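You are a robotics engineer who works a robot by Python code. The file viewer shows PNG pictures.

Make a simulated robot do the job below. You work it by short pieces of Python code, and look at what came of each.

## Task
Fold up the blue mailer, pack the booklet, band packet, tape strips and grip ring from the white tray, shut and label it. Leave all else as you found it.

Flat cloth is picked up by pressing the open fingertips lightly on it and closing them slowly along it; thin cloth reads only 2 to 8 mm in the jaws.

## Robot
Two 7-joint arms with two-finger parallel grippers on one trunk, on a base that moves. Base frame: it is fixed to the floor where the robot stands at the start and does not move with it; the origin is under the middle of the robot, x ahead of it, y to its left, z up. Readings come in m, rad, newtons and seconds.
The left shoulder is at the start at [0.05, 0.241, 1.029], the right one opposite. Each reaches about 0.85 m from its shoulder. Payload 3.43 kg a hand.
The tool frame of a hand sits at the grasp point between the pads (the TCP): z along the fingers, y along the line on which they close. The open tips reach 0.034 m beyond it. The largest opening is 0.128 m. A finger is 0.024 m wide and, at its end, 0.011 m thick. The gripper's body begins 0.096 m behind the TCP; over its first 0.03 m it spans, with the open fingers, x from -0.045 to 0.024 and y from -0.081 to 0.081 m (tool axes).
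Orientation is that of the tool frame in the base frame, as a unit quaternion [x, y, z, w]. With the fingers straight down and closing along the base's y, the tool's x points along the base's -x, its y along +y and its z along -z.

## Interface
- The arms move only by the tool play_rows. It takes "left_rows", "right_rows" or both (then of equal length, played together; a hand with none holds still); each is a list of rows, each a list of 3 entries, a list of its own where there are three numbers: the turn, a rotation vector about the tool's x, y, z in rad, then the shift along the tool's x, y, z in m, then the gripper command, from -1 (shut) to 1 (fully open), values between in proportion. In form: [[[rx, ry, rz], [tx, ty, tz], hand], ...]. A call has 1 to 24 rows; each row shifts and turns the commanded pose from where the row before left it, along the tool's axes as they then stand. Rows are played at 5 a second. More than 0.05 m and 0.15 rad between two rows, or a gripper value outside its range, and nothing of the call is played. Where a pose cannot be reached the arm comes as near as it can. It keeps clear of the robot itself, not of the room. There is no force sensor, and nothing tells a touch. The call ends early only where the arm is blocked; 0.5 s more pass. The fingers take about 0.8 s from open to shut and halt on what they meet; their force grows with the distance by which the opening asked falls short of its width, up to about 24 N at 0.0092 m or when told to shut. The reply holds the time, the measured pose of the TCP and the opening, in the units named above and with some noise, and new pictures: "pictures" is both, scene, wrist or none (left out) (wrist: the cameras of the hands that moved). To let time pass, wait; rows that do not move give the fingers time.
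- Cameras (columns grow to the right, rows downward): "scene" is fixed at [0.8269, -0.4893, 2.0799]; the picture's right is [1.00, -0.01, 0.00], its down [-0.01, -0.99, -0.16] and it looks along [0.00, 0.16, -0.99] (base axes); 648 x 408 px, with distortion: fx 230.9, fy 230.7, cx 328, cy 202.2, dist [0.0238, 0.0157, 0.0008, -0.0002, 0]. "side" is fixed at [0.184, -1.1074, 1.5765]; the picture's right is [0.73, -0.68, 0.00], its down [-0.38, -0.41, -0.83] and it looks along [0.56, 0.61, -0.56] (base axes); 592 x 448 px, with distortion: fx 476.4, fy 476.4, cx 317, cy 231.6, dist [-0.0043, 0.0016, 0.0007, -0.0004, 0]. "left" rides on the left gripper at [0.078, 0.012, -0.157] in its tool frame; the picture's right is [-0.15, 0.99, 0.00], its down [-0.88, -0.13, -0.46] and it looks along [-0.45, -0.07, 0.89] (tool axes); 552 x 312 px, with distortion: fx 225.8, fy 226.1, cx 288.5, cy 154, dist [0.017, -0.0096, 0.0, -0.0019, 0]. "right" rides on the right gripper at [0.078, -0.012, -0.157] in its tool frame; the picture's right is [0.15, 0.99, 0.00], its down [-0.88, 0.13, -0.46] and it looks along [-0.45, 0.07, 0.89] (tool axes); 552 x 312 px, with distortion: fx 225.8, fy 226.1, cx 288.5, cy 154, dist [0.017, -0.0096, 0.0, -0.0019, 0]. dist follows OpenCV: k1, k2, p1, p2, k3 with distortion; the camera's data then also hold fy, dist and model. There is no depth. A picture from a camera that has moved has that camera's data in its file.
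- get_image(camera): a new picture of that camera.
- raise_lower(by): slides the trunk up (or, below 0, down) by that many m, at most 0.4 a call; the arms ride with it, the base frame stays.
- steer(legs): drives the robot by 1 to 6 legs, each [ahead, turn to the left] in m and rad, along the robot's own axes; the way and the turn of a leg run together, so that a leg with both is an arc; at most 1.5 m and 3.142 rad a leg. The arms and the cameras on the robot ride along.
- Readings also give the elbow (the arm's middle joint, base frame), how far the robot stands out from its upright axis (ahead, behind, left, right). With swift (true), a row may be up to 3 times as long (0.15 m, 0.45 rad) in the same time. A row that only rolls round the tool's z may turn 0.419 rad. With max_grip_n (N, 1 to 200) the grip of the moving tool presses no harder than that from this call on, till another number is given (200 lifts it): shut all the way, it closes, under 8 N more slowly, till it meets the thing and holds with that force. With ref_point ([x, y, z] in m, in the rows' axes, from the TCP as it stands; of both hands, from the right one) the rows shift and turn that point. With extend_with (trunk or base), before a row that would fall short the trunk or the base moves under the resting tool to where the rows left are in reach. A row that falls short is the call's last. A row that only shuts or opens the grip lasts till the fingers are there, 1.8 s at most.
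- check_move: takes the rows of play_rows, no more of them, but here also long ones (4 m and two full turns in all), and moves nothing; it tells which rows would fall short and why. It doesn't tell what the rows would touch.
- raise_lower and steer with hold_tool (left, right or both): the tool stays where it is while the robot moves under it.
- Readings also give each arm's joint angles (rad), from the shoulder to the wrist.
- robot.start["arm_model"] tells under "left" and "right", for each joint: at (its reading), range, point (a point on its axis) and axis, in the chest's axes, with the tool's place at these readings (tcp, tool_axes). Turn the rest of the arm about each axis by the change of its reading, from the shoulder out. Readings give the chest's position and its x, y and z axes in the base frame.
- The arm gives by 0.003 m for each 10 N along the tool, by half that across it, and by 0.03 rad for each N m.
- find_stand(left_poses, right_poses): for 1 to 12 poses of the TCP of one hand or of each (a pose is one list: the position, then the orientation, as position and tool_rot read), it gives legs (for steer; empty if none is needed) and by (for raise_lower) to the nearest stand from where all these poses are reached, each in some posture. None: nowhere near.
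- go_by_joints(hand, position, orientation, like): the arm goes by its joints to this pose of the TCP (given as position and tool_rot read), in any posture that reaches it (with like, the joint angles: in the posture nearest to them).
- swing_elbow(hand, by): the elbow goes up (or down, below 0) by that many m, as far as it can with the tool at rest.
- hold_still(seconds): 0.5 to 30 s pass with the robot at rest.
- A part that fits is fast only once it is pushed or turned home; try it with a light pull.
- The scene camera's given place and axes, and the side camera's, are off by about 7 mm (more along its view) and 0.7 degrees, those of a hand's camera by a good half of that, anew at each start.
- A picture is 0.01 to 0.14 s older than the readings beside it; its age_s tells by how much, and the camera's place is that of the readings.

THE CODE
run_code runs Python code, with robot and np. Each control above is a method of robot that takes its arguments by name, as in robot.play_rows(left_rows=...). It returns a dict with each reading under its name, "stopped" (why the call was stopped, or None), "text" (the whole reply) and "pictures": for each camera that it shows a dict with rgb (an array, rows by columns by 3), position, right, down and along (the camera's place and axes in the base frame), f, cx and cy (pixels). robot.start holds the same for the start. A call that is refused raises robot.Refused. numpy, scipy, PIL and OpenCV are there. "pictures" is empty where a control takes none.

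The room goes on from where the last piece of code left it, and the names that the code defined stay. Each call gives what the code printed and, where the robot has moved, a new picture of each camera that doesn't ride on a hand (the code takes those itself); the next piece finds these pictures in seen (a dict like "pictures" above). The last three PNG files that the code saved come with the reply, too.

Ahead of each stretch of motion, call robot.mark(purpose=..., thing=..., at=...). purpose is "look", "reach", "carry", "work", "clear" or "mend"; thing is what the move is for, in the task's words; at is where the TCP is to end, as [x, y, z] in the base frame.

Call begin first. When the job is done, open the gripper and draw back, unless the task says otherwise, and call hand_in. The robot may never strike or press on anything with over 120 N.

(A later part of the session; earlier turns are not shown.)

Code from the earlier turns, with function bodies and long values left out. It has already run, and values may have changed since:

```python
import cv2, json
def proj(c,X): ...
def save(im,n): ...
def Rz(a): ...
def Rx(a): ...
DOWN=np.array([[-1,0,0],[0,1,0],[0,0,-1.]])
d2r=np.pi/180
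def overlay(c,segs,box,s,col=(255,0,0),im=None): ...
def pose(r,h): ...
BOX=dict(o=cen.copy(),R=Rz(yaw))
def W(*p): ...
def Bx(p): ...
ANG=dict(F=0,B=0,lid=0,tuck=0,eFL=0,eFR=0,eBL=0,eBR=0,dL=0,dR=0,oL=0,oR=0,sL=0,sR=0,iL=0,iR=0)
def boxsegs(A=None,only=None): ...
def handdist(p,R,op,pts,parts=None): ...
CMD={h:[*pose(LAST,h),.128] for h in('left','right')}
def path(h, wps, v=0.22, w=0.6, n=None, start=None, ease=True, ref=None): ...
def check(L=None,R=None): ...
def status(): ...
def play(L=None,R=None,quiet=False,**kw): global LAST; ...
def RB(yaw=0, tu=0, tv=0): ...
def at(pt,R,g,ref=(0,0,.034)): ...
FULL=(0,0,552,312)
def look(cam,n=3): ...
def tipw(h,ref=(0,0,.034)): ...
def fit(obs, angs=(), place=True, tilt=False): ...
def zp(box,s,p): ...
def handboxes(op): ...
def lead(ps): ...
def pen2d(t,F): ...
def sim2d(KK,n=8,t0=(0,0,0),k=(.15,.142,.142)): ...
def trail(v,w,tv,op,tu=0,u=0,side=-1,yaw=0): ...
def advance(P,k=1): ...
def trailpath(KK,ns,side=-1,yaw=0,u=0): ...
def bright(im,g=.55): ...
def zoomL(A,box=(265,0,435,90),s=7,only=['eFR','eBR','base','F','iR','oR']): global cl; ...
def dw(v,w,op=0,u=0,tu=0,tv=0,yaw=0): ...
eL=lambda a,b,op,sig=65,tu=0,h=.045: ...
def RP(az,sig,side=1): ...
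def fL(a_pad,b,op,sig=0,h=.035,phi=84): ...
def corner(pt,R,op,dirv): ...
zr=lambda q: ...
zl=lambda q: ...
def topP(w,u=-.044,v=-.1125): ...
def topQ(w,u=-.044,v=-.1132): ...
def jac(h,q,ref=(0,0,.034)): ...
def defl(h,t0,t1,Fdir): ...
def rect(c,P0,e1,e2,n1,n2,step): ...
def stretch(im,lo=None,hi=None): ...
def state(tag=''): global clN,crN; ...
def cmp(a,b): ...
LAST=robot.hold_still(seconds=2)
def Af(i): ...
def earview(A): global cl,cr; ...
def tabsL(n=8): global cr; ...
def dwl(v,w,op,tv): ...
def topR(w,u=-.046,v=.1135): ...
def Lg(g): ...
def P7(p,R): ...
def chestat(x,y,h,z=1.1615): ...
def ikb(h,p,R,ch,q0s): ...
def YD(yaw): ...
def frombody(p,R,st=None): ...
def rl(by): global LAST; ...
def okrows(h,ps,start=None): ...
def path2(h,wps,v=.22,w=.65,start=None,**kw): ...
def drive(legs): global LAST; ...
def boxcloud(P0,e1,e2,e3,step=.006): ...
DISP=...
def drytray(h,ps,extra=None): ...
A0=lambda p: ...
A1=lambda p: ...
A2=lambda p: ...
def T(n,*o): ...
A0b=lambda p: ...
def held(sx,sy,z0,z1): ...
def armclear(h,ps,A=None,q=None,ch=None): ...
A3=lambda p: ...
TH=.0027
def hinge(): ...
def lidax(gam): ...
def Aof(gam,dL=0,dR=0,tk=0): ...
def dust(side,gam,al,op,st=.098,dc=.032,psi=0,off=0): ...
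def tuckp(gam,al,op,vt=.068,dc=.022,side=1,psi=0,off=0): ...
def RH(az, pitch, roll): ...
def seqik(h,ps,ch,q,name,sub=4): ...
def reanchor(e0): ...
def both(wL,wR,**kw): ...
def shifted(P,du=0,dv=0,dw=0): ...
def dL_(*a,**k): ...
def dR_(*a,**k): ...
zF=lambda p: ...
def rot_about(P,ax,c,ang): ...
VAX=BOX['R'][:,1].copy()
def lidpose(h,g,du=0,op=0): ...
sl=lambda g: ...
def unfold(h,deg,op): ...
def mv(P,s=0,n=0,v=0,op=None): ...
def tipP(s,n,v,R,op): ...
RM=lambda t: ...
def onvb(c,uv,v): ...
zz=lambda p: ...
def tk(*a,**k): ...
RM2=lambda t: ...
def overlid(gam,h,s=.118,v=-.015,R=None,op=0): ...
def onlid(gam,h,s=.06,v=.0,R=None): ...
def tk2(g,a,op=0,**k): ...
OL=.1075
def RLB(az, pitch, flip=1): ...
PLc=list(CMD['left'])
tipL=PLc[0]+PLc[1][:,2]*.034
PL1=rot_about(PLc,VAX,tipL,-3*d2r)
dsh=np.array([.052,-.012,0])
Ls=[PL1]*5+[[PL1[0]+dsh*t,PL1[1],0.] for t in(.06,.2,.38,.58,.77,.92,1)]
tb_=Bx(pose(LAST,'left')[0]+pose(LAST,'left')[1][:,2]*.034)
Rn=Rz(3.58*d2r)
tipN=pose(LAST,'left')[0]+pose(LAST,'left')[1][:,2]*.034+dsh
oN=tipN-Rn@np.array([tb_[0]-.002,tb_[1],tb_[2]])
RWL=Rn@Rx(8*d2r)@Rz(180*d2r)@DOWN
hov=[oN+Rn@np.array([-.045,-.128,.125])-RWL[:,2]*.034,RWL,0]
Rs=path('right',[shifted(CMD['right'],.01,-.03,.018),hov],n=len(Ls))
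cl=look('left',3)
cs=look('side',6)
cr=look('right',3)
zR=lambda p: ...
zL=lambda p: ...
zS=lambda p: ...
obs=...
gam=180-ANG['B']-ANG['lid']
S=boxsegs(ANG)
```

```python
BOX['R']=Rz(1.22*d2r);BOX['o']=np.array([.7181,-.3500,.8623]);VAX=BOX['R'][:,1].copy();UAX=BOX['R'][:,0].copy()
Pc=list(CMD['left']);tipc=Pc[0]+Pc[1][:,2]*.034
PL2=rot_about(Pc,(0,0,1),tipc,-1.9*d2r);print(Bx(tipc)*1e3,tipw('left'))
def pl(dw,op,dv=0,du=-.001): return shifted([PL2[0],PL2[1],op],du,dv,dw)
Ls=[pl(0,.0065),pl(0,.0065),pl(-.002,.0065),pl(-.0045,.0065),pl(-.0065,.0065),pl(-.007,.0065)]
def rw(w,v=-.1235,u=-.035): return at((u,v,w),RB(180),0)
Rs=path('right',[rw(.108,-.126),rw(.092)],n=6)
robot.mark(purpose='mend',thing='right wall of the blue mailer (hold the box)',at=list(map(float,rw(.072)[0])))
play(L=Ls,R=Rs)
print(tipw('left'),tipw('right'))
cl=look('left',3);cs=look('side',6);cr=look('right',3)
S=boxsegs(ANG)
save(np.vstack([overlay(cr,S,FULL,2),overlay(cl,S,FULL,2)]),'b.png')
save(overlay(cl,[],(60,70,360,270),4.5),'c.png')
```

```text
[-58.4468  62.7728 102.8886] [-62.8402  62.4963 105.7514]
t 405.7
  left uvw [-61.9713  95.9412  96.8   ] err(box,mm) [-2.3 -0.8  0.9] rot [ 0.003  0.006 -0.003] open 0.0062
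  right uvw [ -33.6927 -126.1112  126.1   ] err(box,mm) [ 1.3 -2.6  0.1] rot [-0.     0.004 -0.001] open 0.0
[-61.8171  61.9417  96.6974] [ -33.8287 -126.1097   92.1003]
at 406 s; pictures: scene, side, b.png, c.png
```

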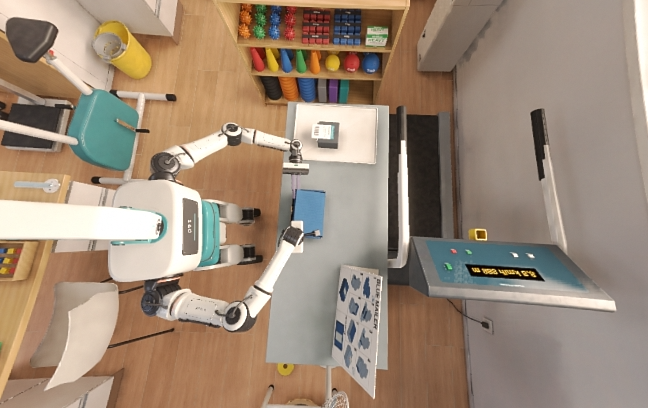

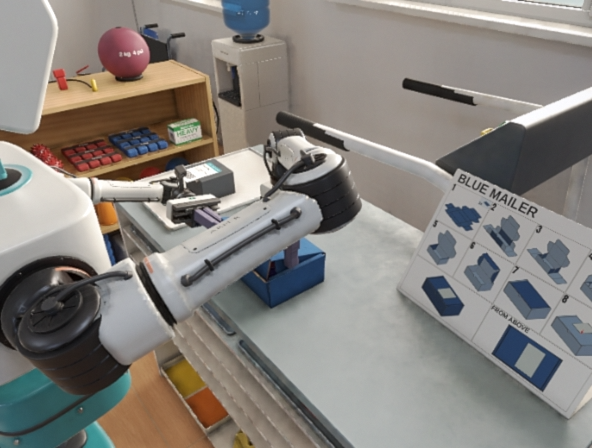

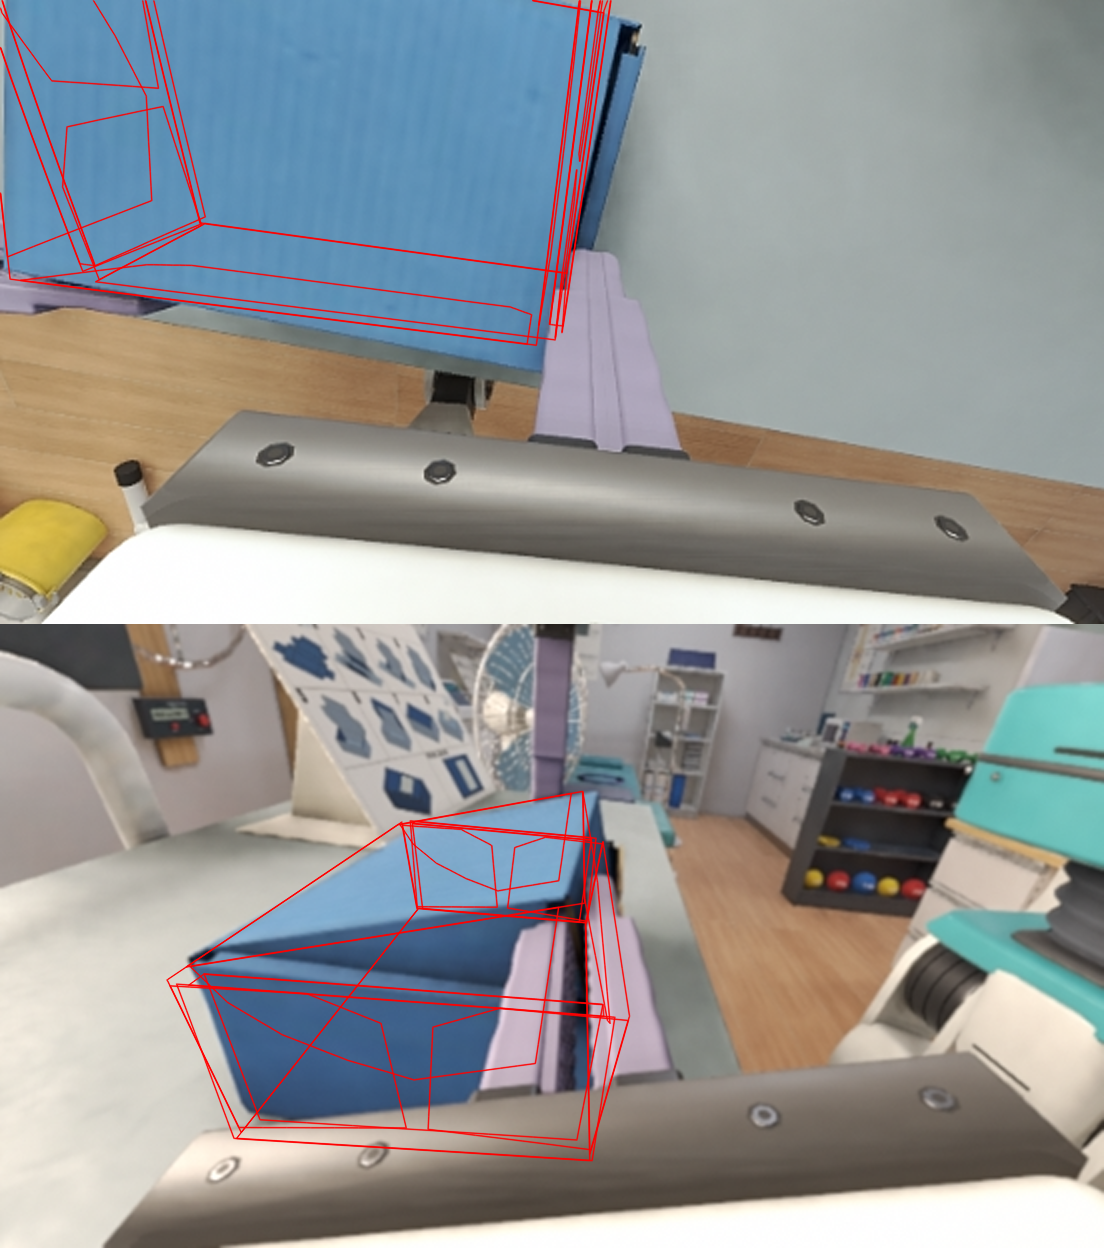

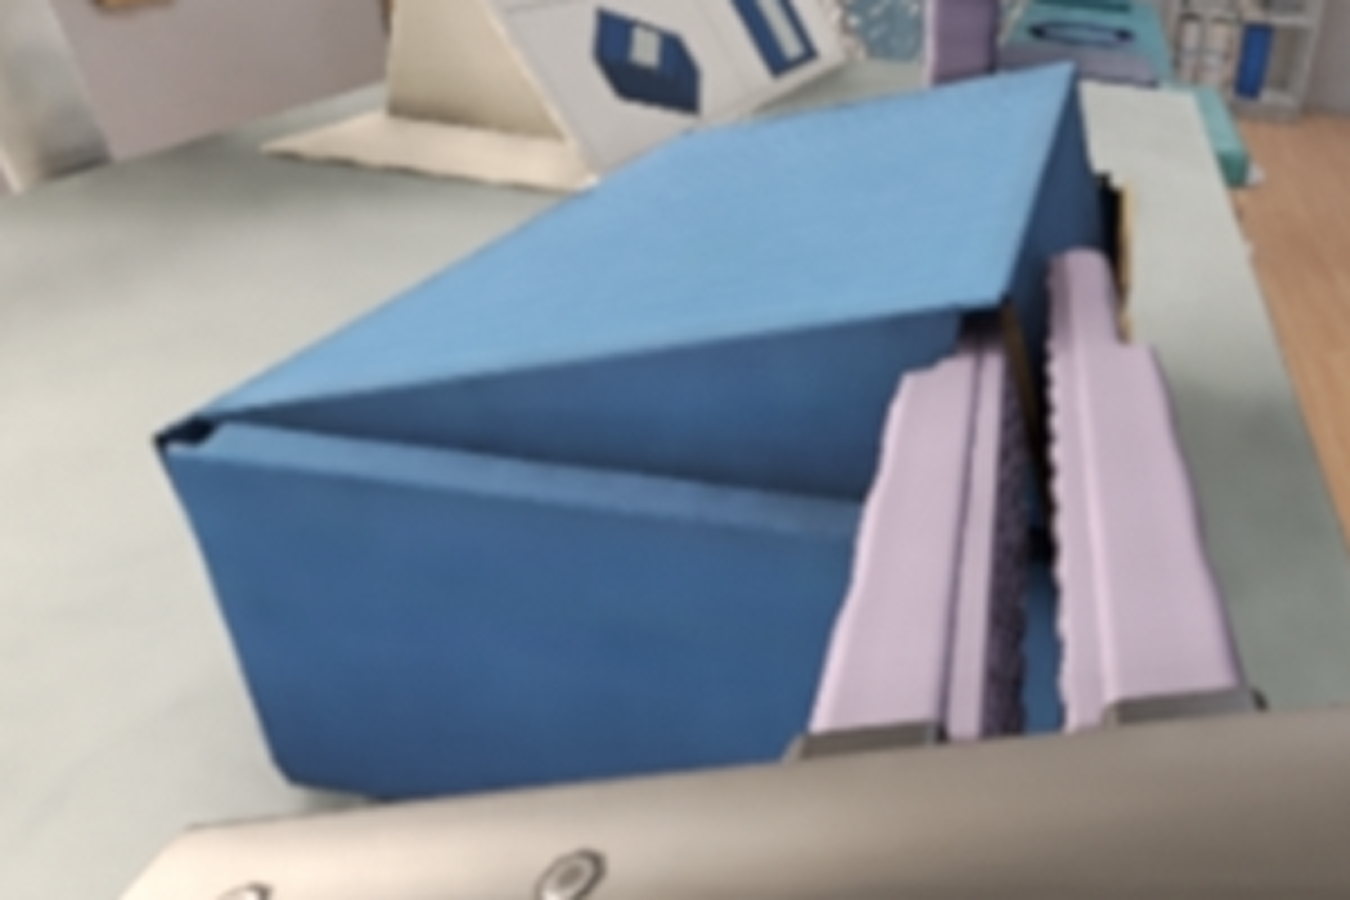

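```python
zL=lambda p:zp((60,70),4.5,p);zF=lambda p:zp((0,0),2,p)
save(overlay(cr,[],(240,0,360,200),6),'a.png')
save(bright(overlay(cs,[],(205,190,345,320),8),.6),'b.png')
obs=[(cr,'B',(.1505,-.1145,-TH),zF((640,24))),(cr,'lid',(.1505,-OL,-TH),zF((619,17))),
(cl,'lid',(.297,OL,-TH),zL((1003,300))),(cl,'lid',(.297,-OL,-TH),zL((1075,60))),(cl,'lid',(.1505,OL,-TH),zL((200,411))),(cl,'lid',(.1505,-OL,-TH),zL((680,135))),(cl,'B',(.1505,.1145,-TH),zL((153,439))),(cl,'F',(-.150,-.1145,-TH/2),zL((1123,190))),(cl,'base',(.075,.119,-.002),zL((285,785)))]
B1={k:v.copy() for k,v in BOX.items()}
fit(obs,angs=('B','lid','F'),tilt=True)
gam=180-ANG['B']-ANG['lid'];print('gam',gam)
print([np.round(W(a,b,0),4) for a in(-.074,.074) for b in(-.1175,.1175)])
print(tipw('left'),tipw('right'),np.round(BOX['R'].T@pose(LAST,'left')[1],3))
S=boxsegs(ANG)
save(np.vstack([overlay(cr,S,FULL,2),overlay(cl,S,FULL,2)]),'c.png')
```

```text
box [ 0.7132 -0.3591  0.858 ] rotvec deg [ 0.1299 -0.46   -4.164 ] {'B': np.float64(85.0), 'lid': np.float64(78.6), 'F': np.float64(87.4)} res [ 0.9 -2.3  2.4  1.2  1.1 -0.5  1.9  0.4 -1.7 -0.   1.4 -0.7 -0.3  1.  -0.   0.  -0.1  2. ]
gam 16.39326886514675
[array([ 0.6309, -0.4709,  0.8571]), array([ 0.6479, -0.2365,  0.8577]), array([ 0.7785, -0.4817,  0.8583]), array([ 0.7955, -0.2473,  0.8589])]
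[-62.3344  65.5508 101.3507] [ -16.8607 -119.0564   96.8645] [[ 0.237 -0.966  0.098]
 [ 0.022 -0.096 -0.995]
 [ 0.971  0.238 -0.001]]
at 406 s; pictures: a.png, b.png, c.png
```

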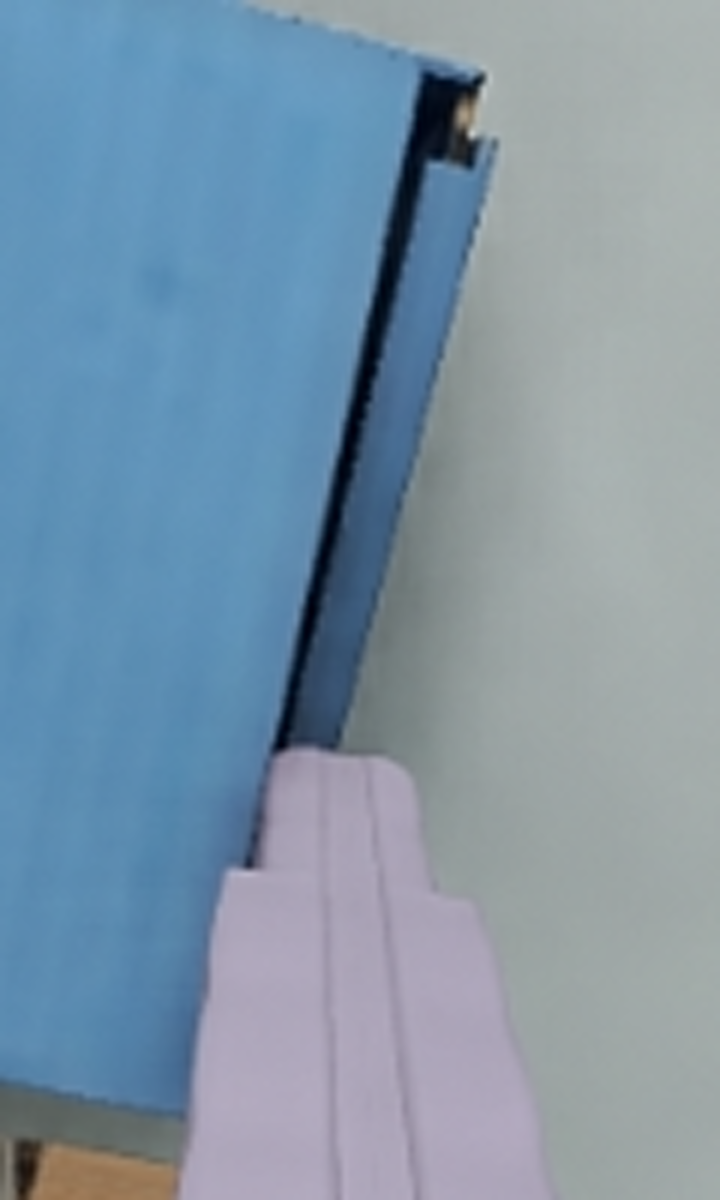

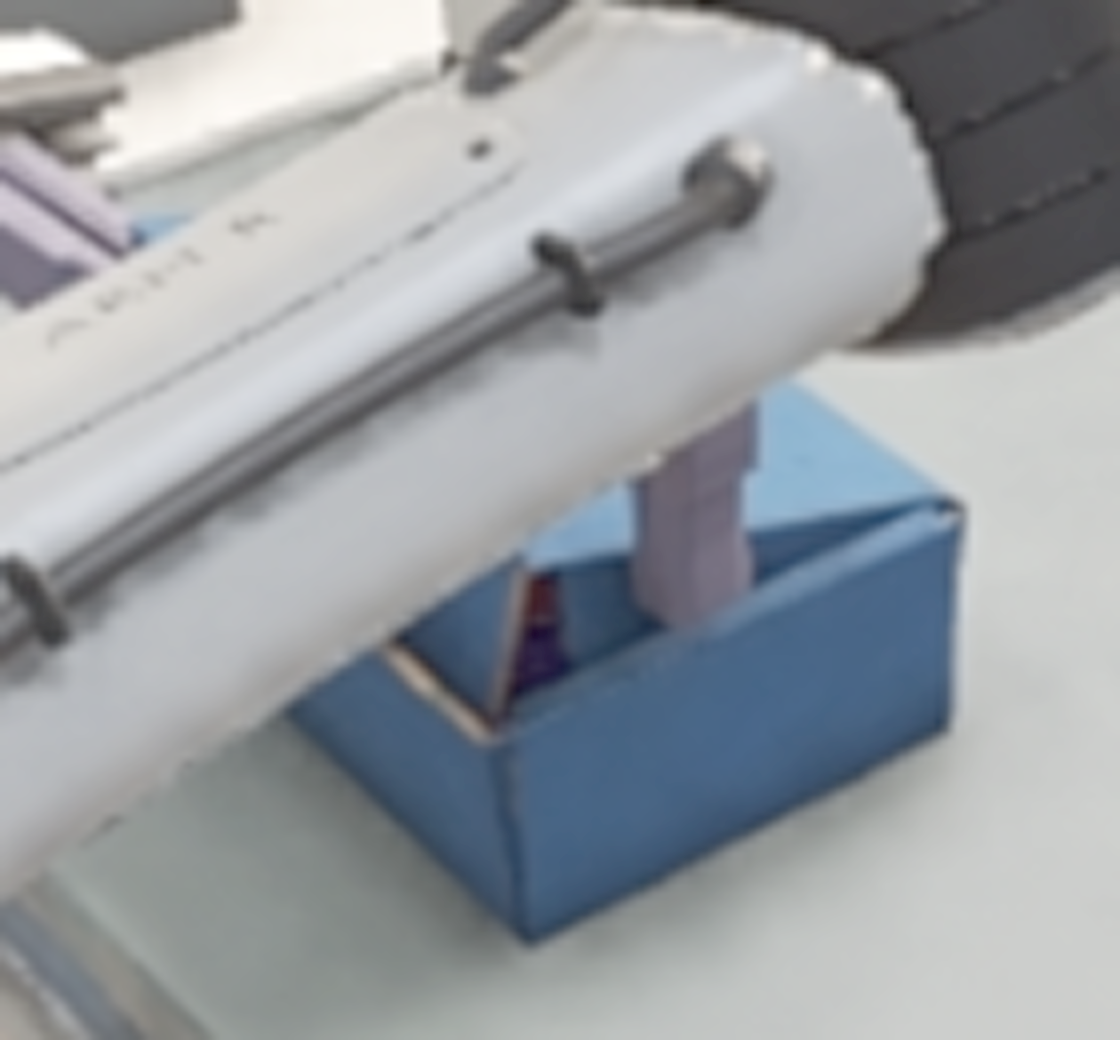

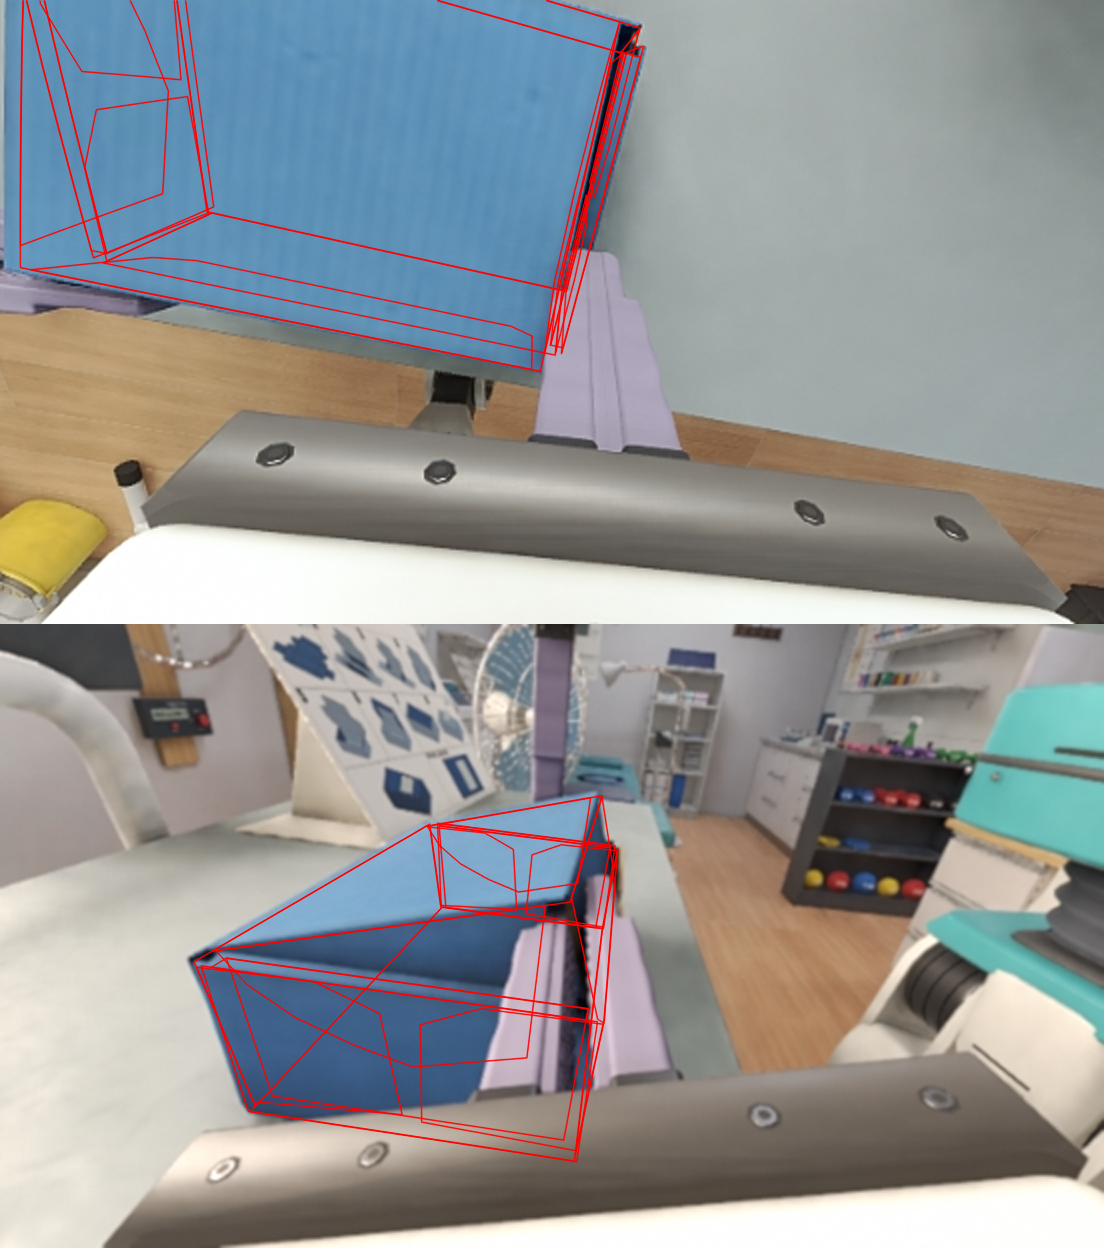

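```python
BOX['o'][2]=.8623;BOX['R']=Rz(-4.16*d2r);VAX=BOX['R'][:,1].copy();UAX=BOX['R'][:,0].copy()
Rc=list(CMD['right']);print(Bx(Rc[0]+Rc[1][:,2]*.034)*1e3,tipw('right'))
Rs=[rw(w,v,u) for w,v,u in((.089,-.1195,-.024),(.084,-.1205,-.032),(.078,-.1205,-.035),(.072,-.1205,-.035),(.067,-.1205,-.035),(.064,-.1205,-.035))]
play(R=Rs);print(tipw('right'))
Pc=list(CMD['left'])
def po(d,dw,op=.0095): return [Pc[0]-Pc[1][:,2]*d+np.array([0,0,dw])-UAX*.0015,Pc[1],op]
play(L=[po(0,-.001),po(0,-.002),po(.003,-.002),po(.008,-.002),po(.013,-.002)])
print(tipw('left'),tipw('right'))
cl=look('left',3);cr=look('right',3)
S=boxsegs(ANG)
save(np.vstack([overlay(cr,S,FULL,2),overlay(cl,S,FULL,2)]),'b.png')
save(overlay(cl,[],(60,70,360,270),4.5),'c.png')
```

```text
[ -19.047  -116.8139   92.    ] [ -17.6362 -119.3023   92.1003]
t 407.1
  left uvw [-67.3159  99.6721  96.7   ] err(box,mm) [-3.  -0.5  0.8] rot [ 0.001  0.004 -0.003] open 0.0064
  right uvw [ -32.88   -121.5126  108.5   ] err(box,mm) [ 2.1 -1.  10.5] rot [ 0.004 -0.002  0.009] open 0.0
[ -32.8176 -121.3739   74.5003]
t 408.4
  left uvw [-69.5301 103.9227  94.9   ] err(box,mm) [-2.4 -9.2  1. ] rot [-0.001  0.003 -0.01 ] open 0.0094
  right uvw [ -33.9173 -118.2793  109.3   ] err(box,mm) [ 1.1  2.2 11.3] rot [ 0.02  -0.005  0.003] open 0.0
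[-66.4125  70.0659  94.9274] [ -33.8069 -117.5945   75.3071]
at 408 s; pictures: scene, side, b.png, c.png
```

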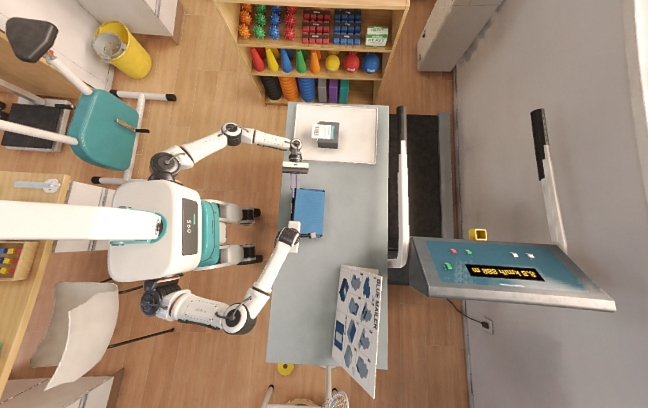

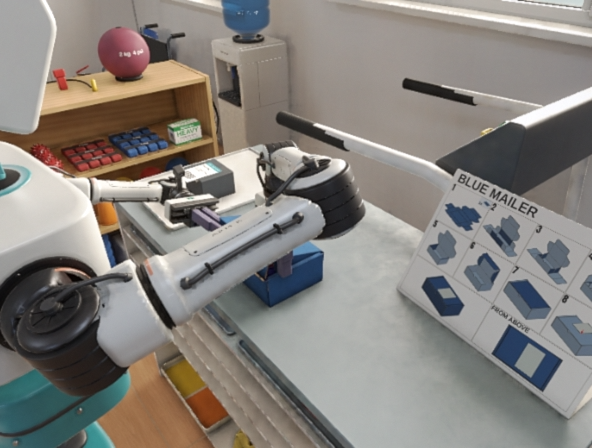

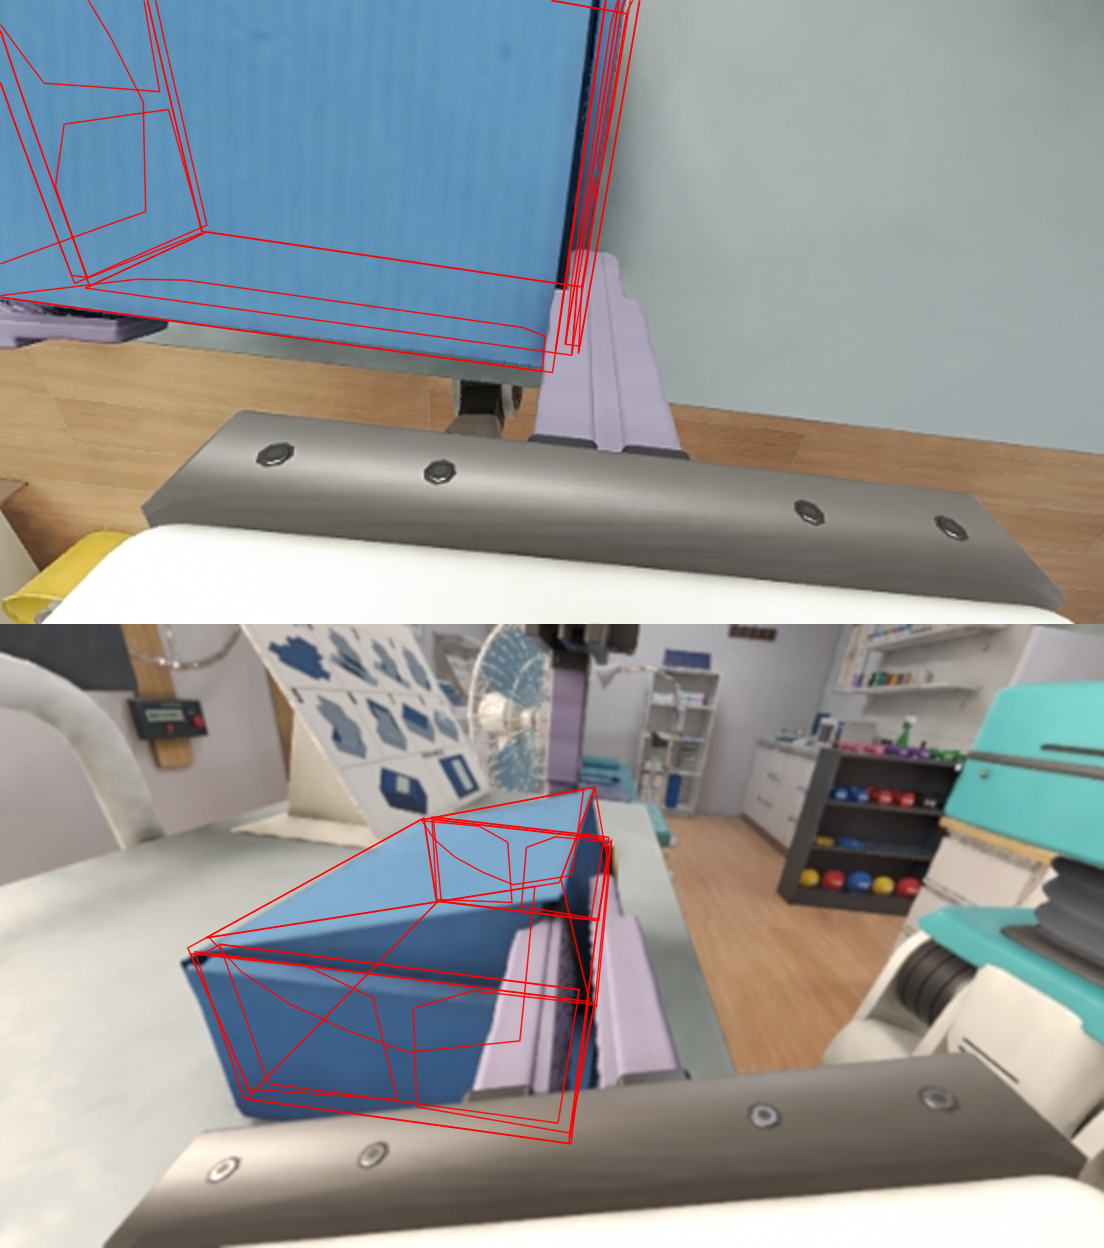

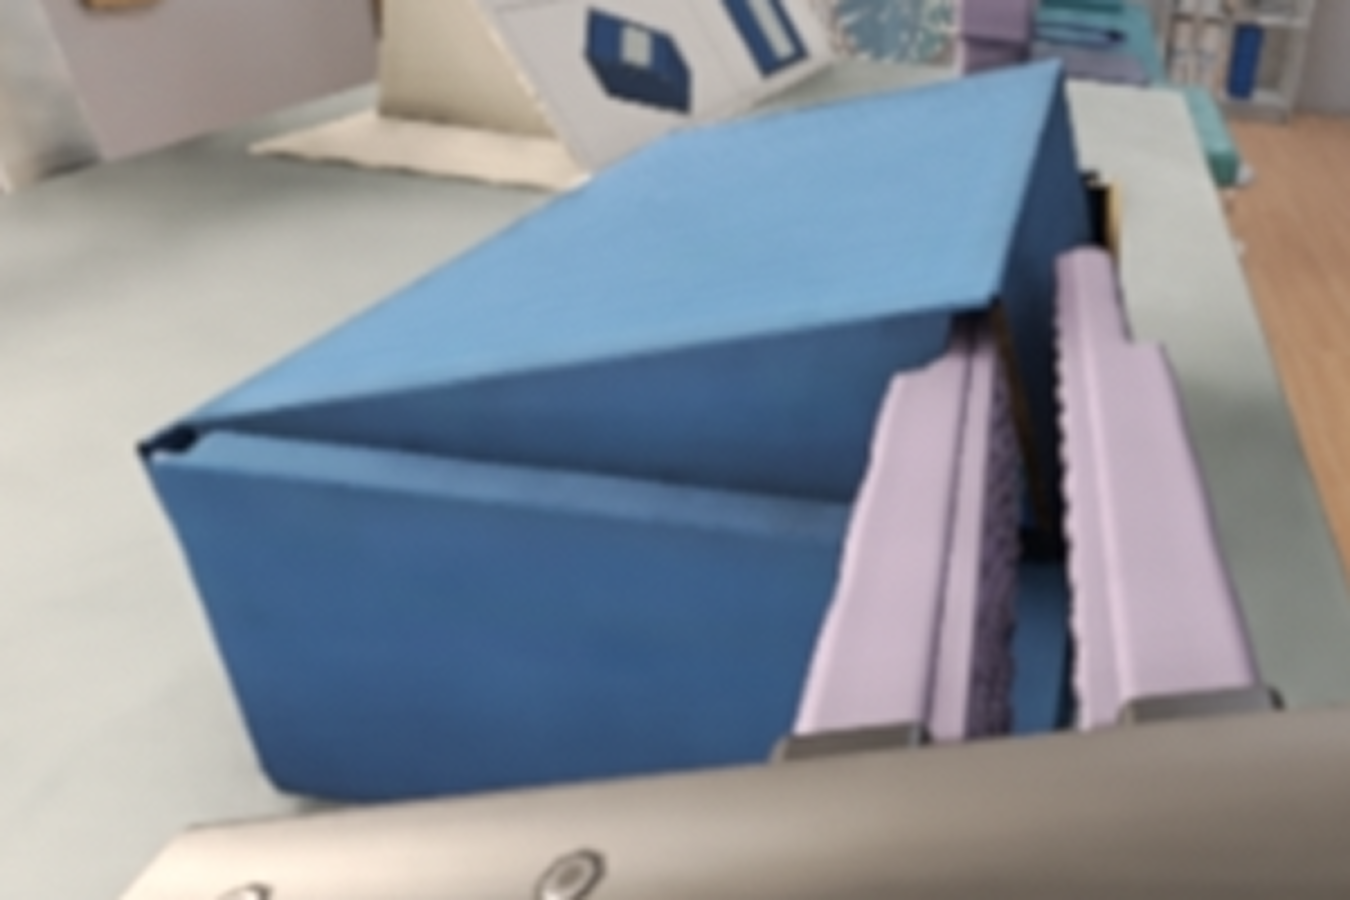

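```python
import inspect
status()
print(BOX,ANG)
```

```text
  left uvw [-69.5301 103.9227  94.9   ] err(box,mm) [-2.4 -9.2  1. ] rot [-0.001  0.003 -0.01 ] open 0.0094
  right uvw [ -33.9173 -118.2793  109.3   ] err(box,mm) [ 1.1  2.2 11.3] rot [ 0.02  -0.005  0.003] open 0.0
{'o': array([ 0.7132, -0.3591,  0.8623]), 'R': array([[ 0.9974,  0.0725,  0.    ],
       [-0.0725,  0.9974,  0.    ],
       [ 0.    ,  0.    ,  1.    ]])} {'F': np.float64(87.38781417686978), 'B': np.float64(85.02927568678417), 'lid': np.float64(78.57745544806907), 'tuck': 90, 'eFL': 90, 'eFR': 90, 'eBL': 90, 'eBR': 90, 'dL': 90, 'dR': 90, 'oL': 90, 'oR': 90, 'sL': 90, 'sR': 90, 'iL': 90, 'iR': 90}
at 408 s; pictures: none, as the robot has not moved
```

```python
cs=look('scene',4);cd=look('side',4);cl=look('left',3);cr=look('right',3)
def crop(c,box,s): 
    x0,y0,x1,y1=box
    return cv2.resize(np.ascontiguousarray(c['rgb'][y0:y1,x0:x1]),None,fx=s,fy=s,interpolation=cv2.INTER_CUBIC)
print(proj(cs,W(0,0,.05)),proj(cd,W(0,0,.05)))
save(crop(cl,(0,0,552,312),2.5),'l.png')
save(crop(cr,(0,0,552,312),2.5),'r.png')
u,v=proj(cd,W(0,0,.05))[0].astype(int)
save(crop(cd,(u-110,v-90,u+110,v+70),6),'d.png')
```

```text
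[[307.856  213.3794]] [[268.1678 251.3786]]
at 408 s; pictures: l.png, r.png, d.png
```

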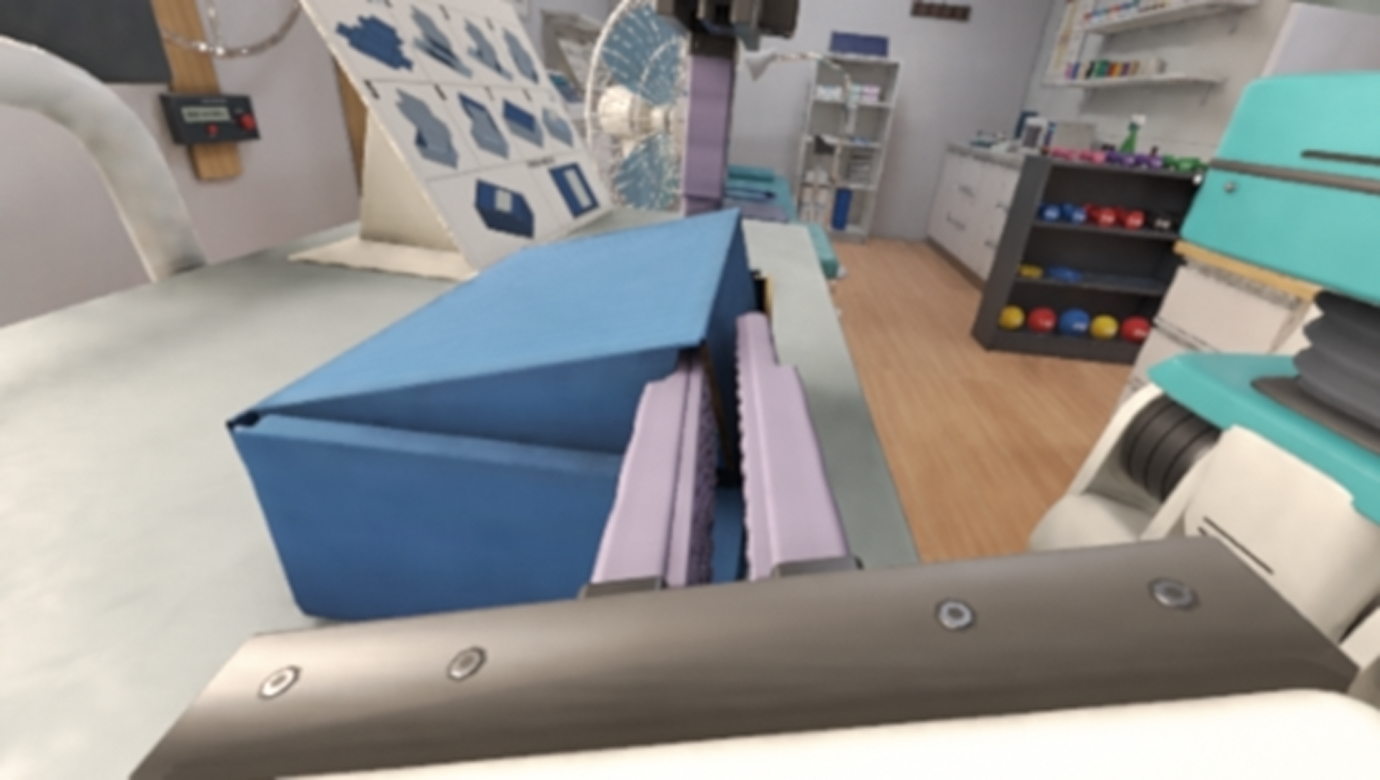

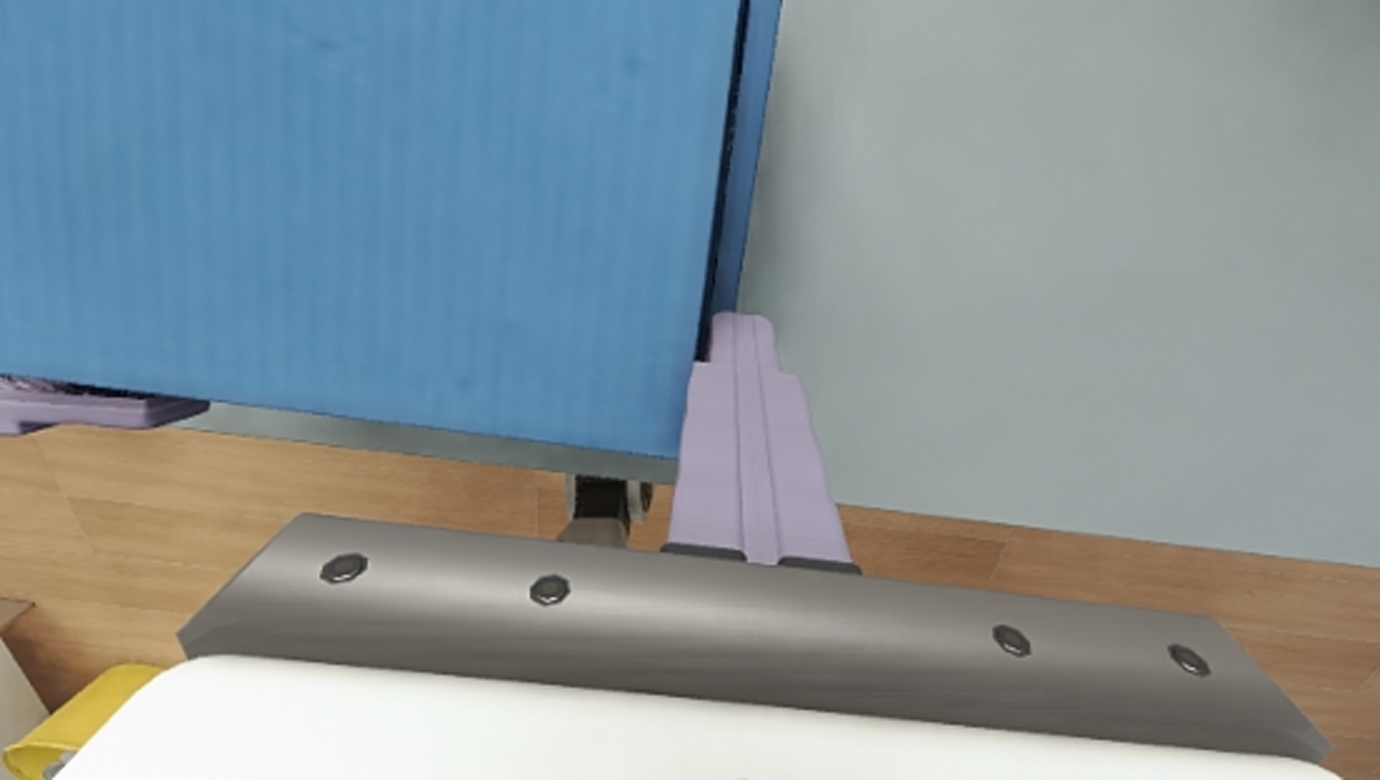

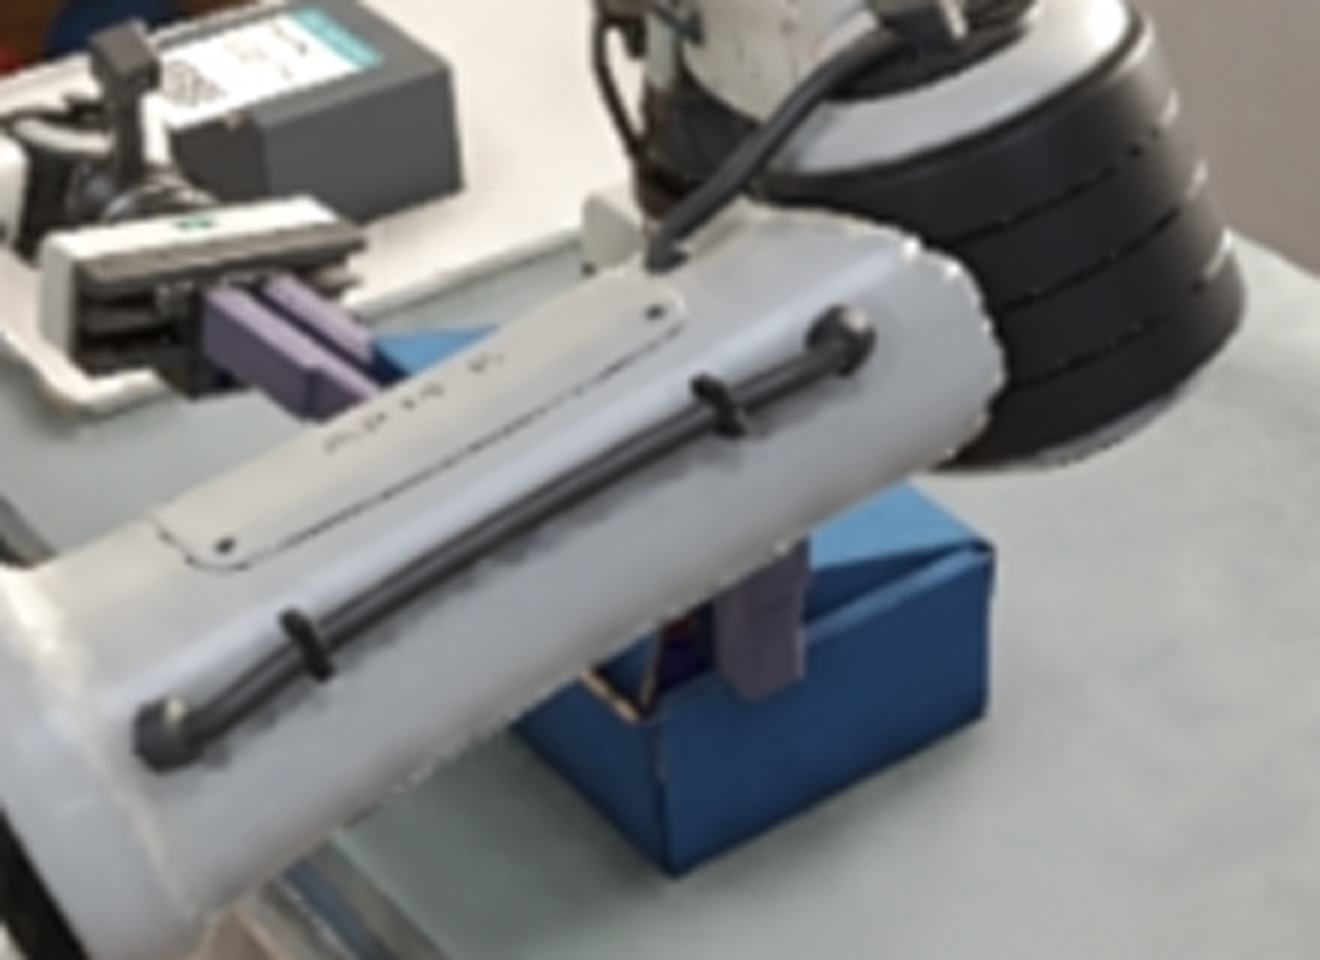

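```python
P0=CMD['left'];print(Bx(P0[0]),P0[1])
pm,Rm=pose(LAST,'left')
tipc=pm+Rm@np.array([.012,0,.034])
def lever(th,d=0,dw=.003,op=.016,yaw=0):
    P=[P0[0]-UAX*(op-.0095)/2+np.array([0,0,dw])+VAX*d,P0[1],op]
    c=tipc+(P[0]-pm)
    P=rot_about(P,-UAX,c,th*d2r)
    return rot_about(P,[0,0,1],c+VAX*.037,yaw*d2r)
for th in (0,5,7,9):
    P=lever(th);print(th,Bx(P[0])*1e3,P[1][:,2],P[1][:,0])
    ps=path2('left',[P]);drytray('left',ps)
```

```text
[-0.0671  0.1131  0.0939] [[ 0.2249 -0.974   0.0292]
 [ 0.0066 -0.0285 -0.9996]
 [ 0.9744  0.225   0.    ]]
0 [-70.3801 113.1026  96.8886] [ 0.0292 -0.9996  0.    ] [0.2249 0.0066 0.9744]
 0 [ 0.651 -0.241  0.959] g0.016 ik 0/0.00 mg0.55(j6) disp 45 box -1 hh 148 
5 [-70.3801 111.9539  94.005 ] [ 0.0295 -0.9958  0.0867] [0.231  0.0912 0.9687]
 0 [ 0.651 -0.242  0.956] g0.016 ik 0/0.00 mg0.48(j6) disp 39 box -1 hh 148 
7 [-70.3801 111.4247  92.8814] [ 0.0298 -0.9922  0.1212] [0.2335 0.1248 0.9643]
 0 [ 0.653 -0.242  0.956] g0.013 ik 0/0.00 mg0.49(j6) disp 39 box -1 hh 148 
 1 [ 0.651 -0.243  0.955] g0.016 ik 0/0.00 mg0.45(j6) disp 36 box -1 hh 148 
9 [-70.3801 110.8566  91.777 ] [ 0.0301 -0.9874  0.1556] [0.2359 0.1583 0.9588]
 0 [ 0.653 -0.242  0.955] g0.013 ik 0/0.00 mg0.48(j6) disp 38 box -1 hh 148 
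 1 [ 0.651 -0.243  0.954] g0.016 ik 0/0.00 mg0.42(j6) disp 35 box -2 hh 148
at 408 s; pictures: none, as the robot has not moved
```

```python
def handsegs(h,parts=(0,1)):
    p,R=pose(LAST,h);S=[]
    for i,b in enumerate(handboxes(LAST[h+'_opening'])):
        if i not in parts: continue
        C=[np.array([x,y,z]) for x in b[0:2] for y in b[2:4] for z in b[4:6]]
        for a in range(8):
            for k in (1,2,4):
                if not a&k: S.append((p+R@C[a],p+R@C[a|k]))
    return S
im=overlay(cl,boxsegs(ANG),(220,60,360,240),7);save(im,'l.png')
save(crop(cl,(240,100,340,230),9),'l2.png')
im=overlay(cr,boxsegs(ANG),(0,0,400,240),3.5);save(im,'r.png')
```

```text
at 408 s; pictures: l.png, l2.png, r.png
```

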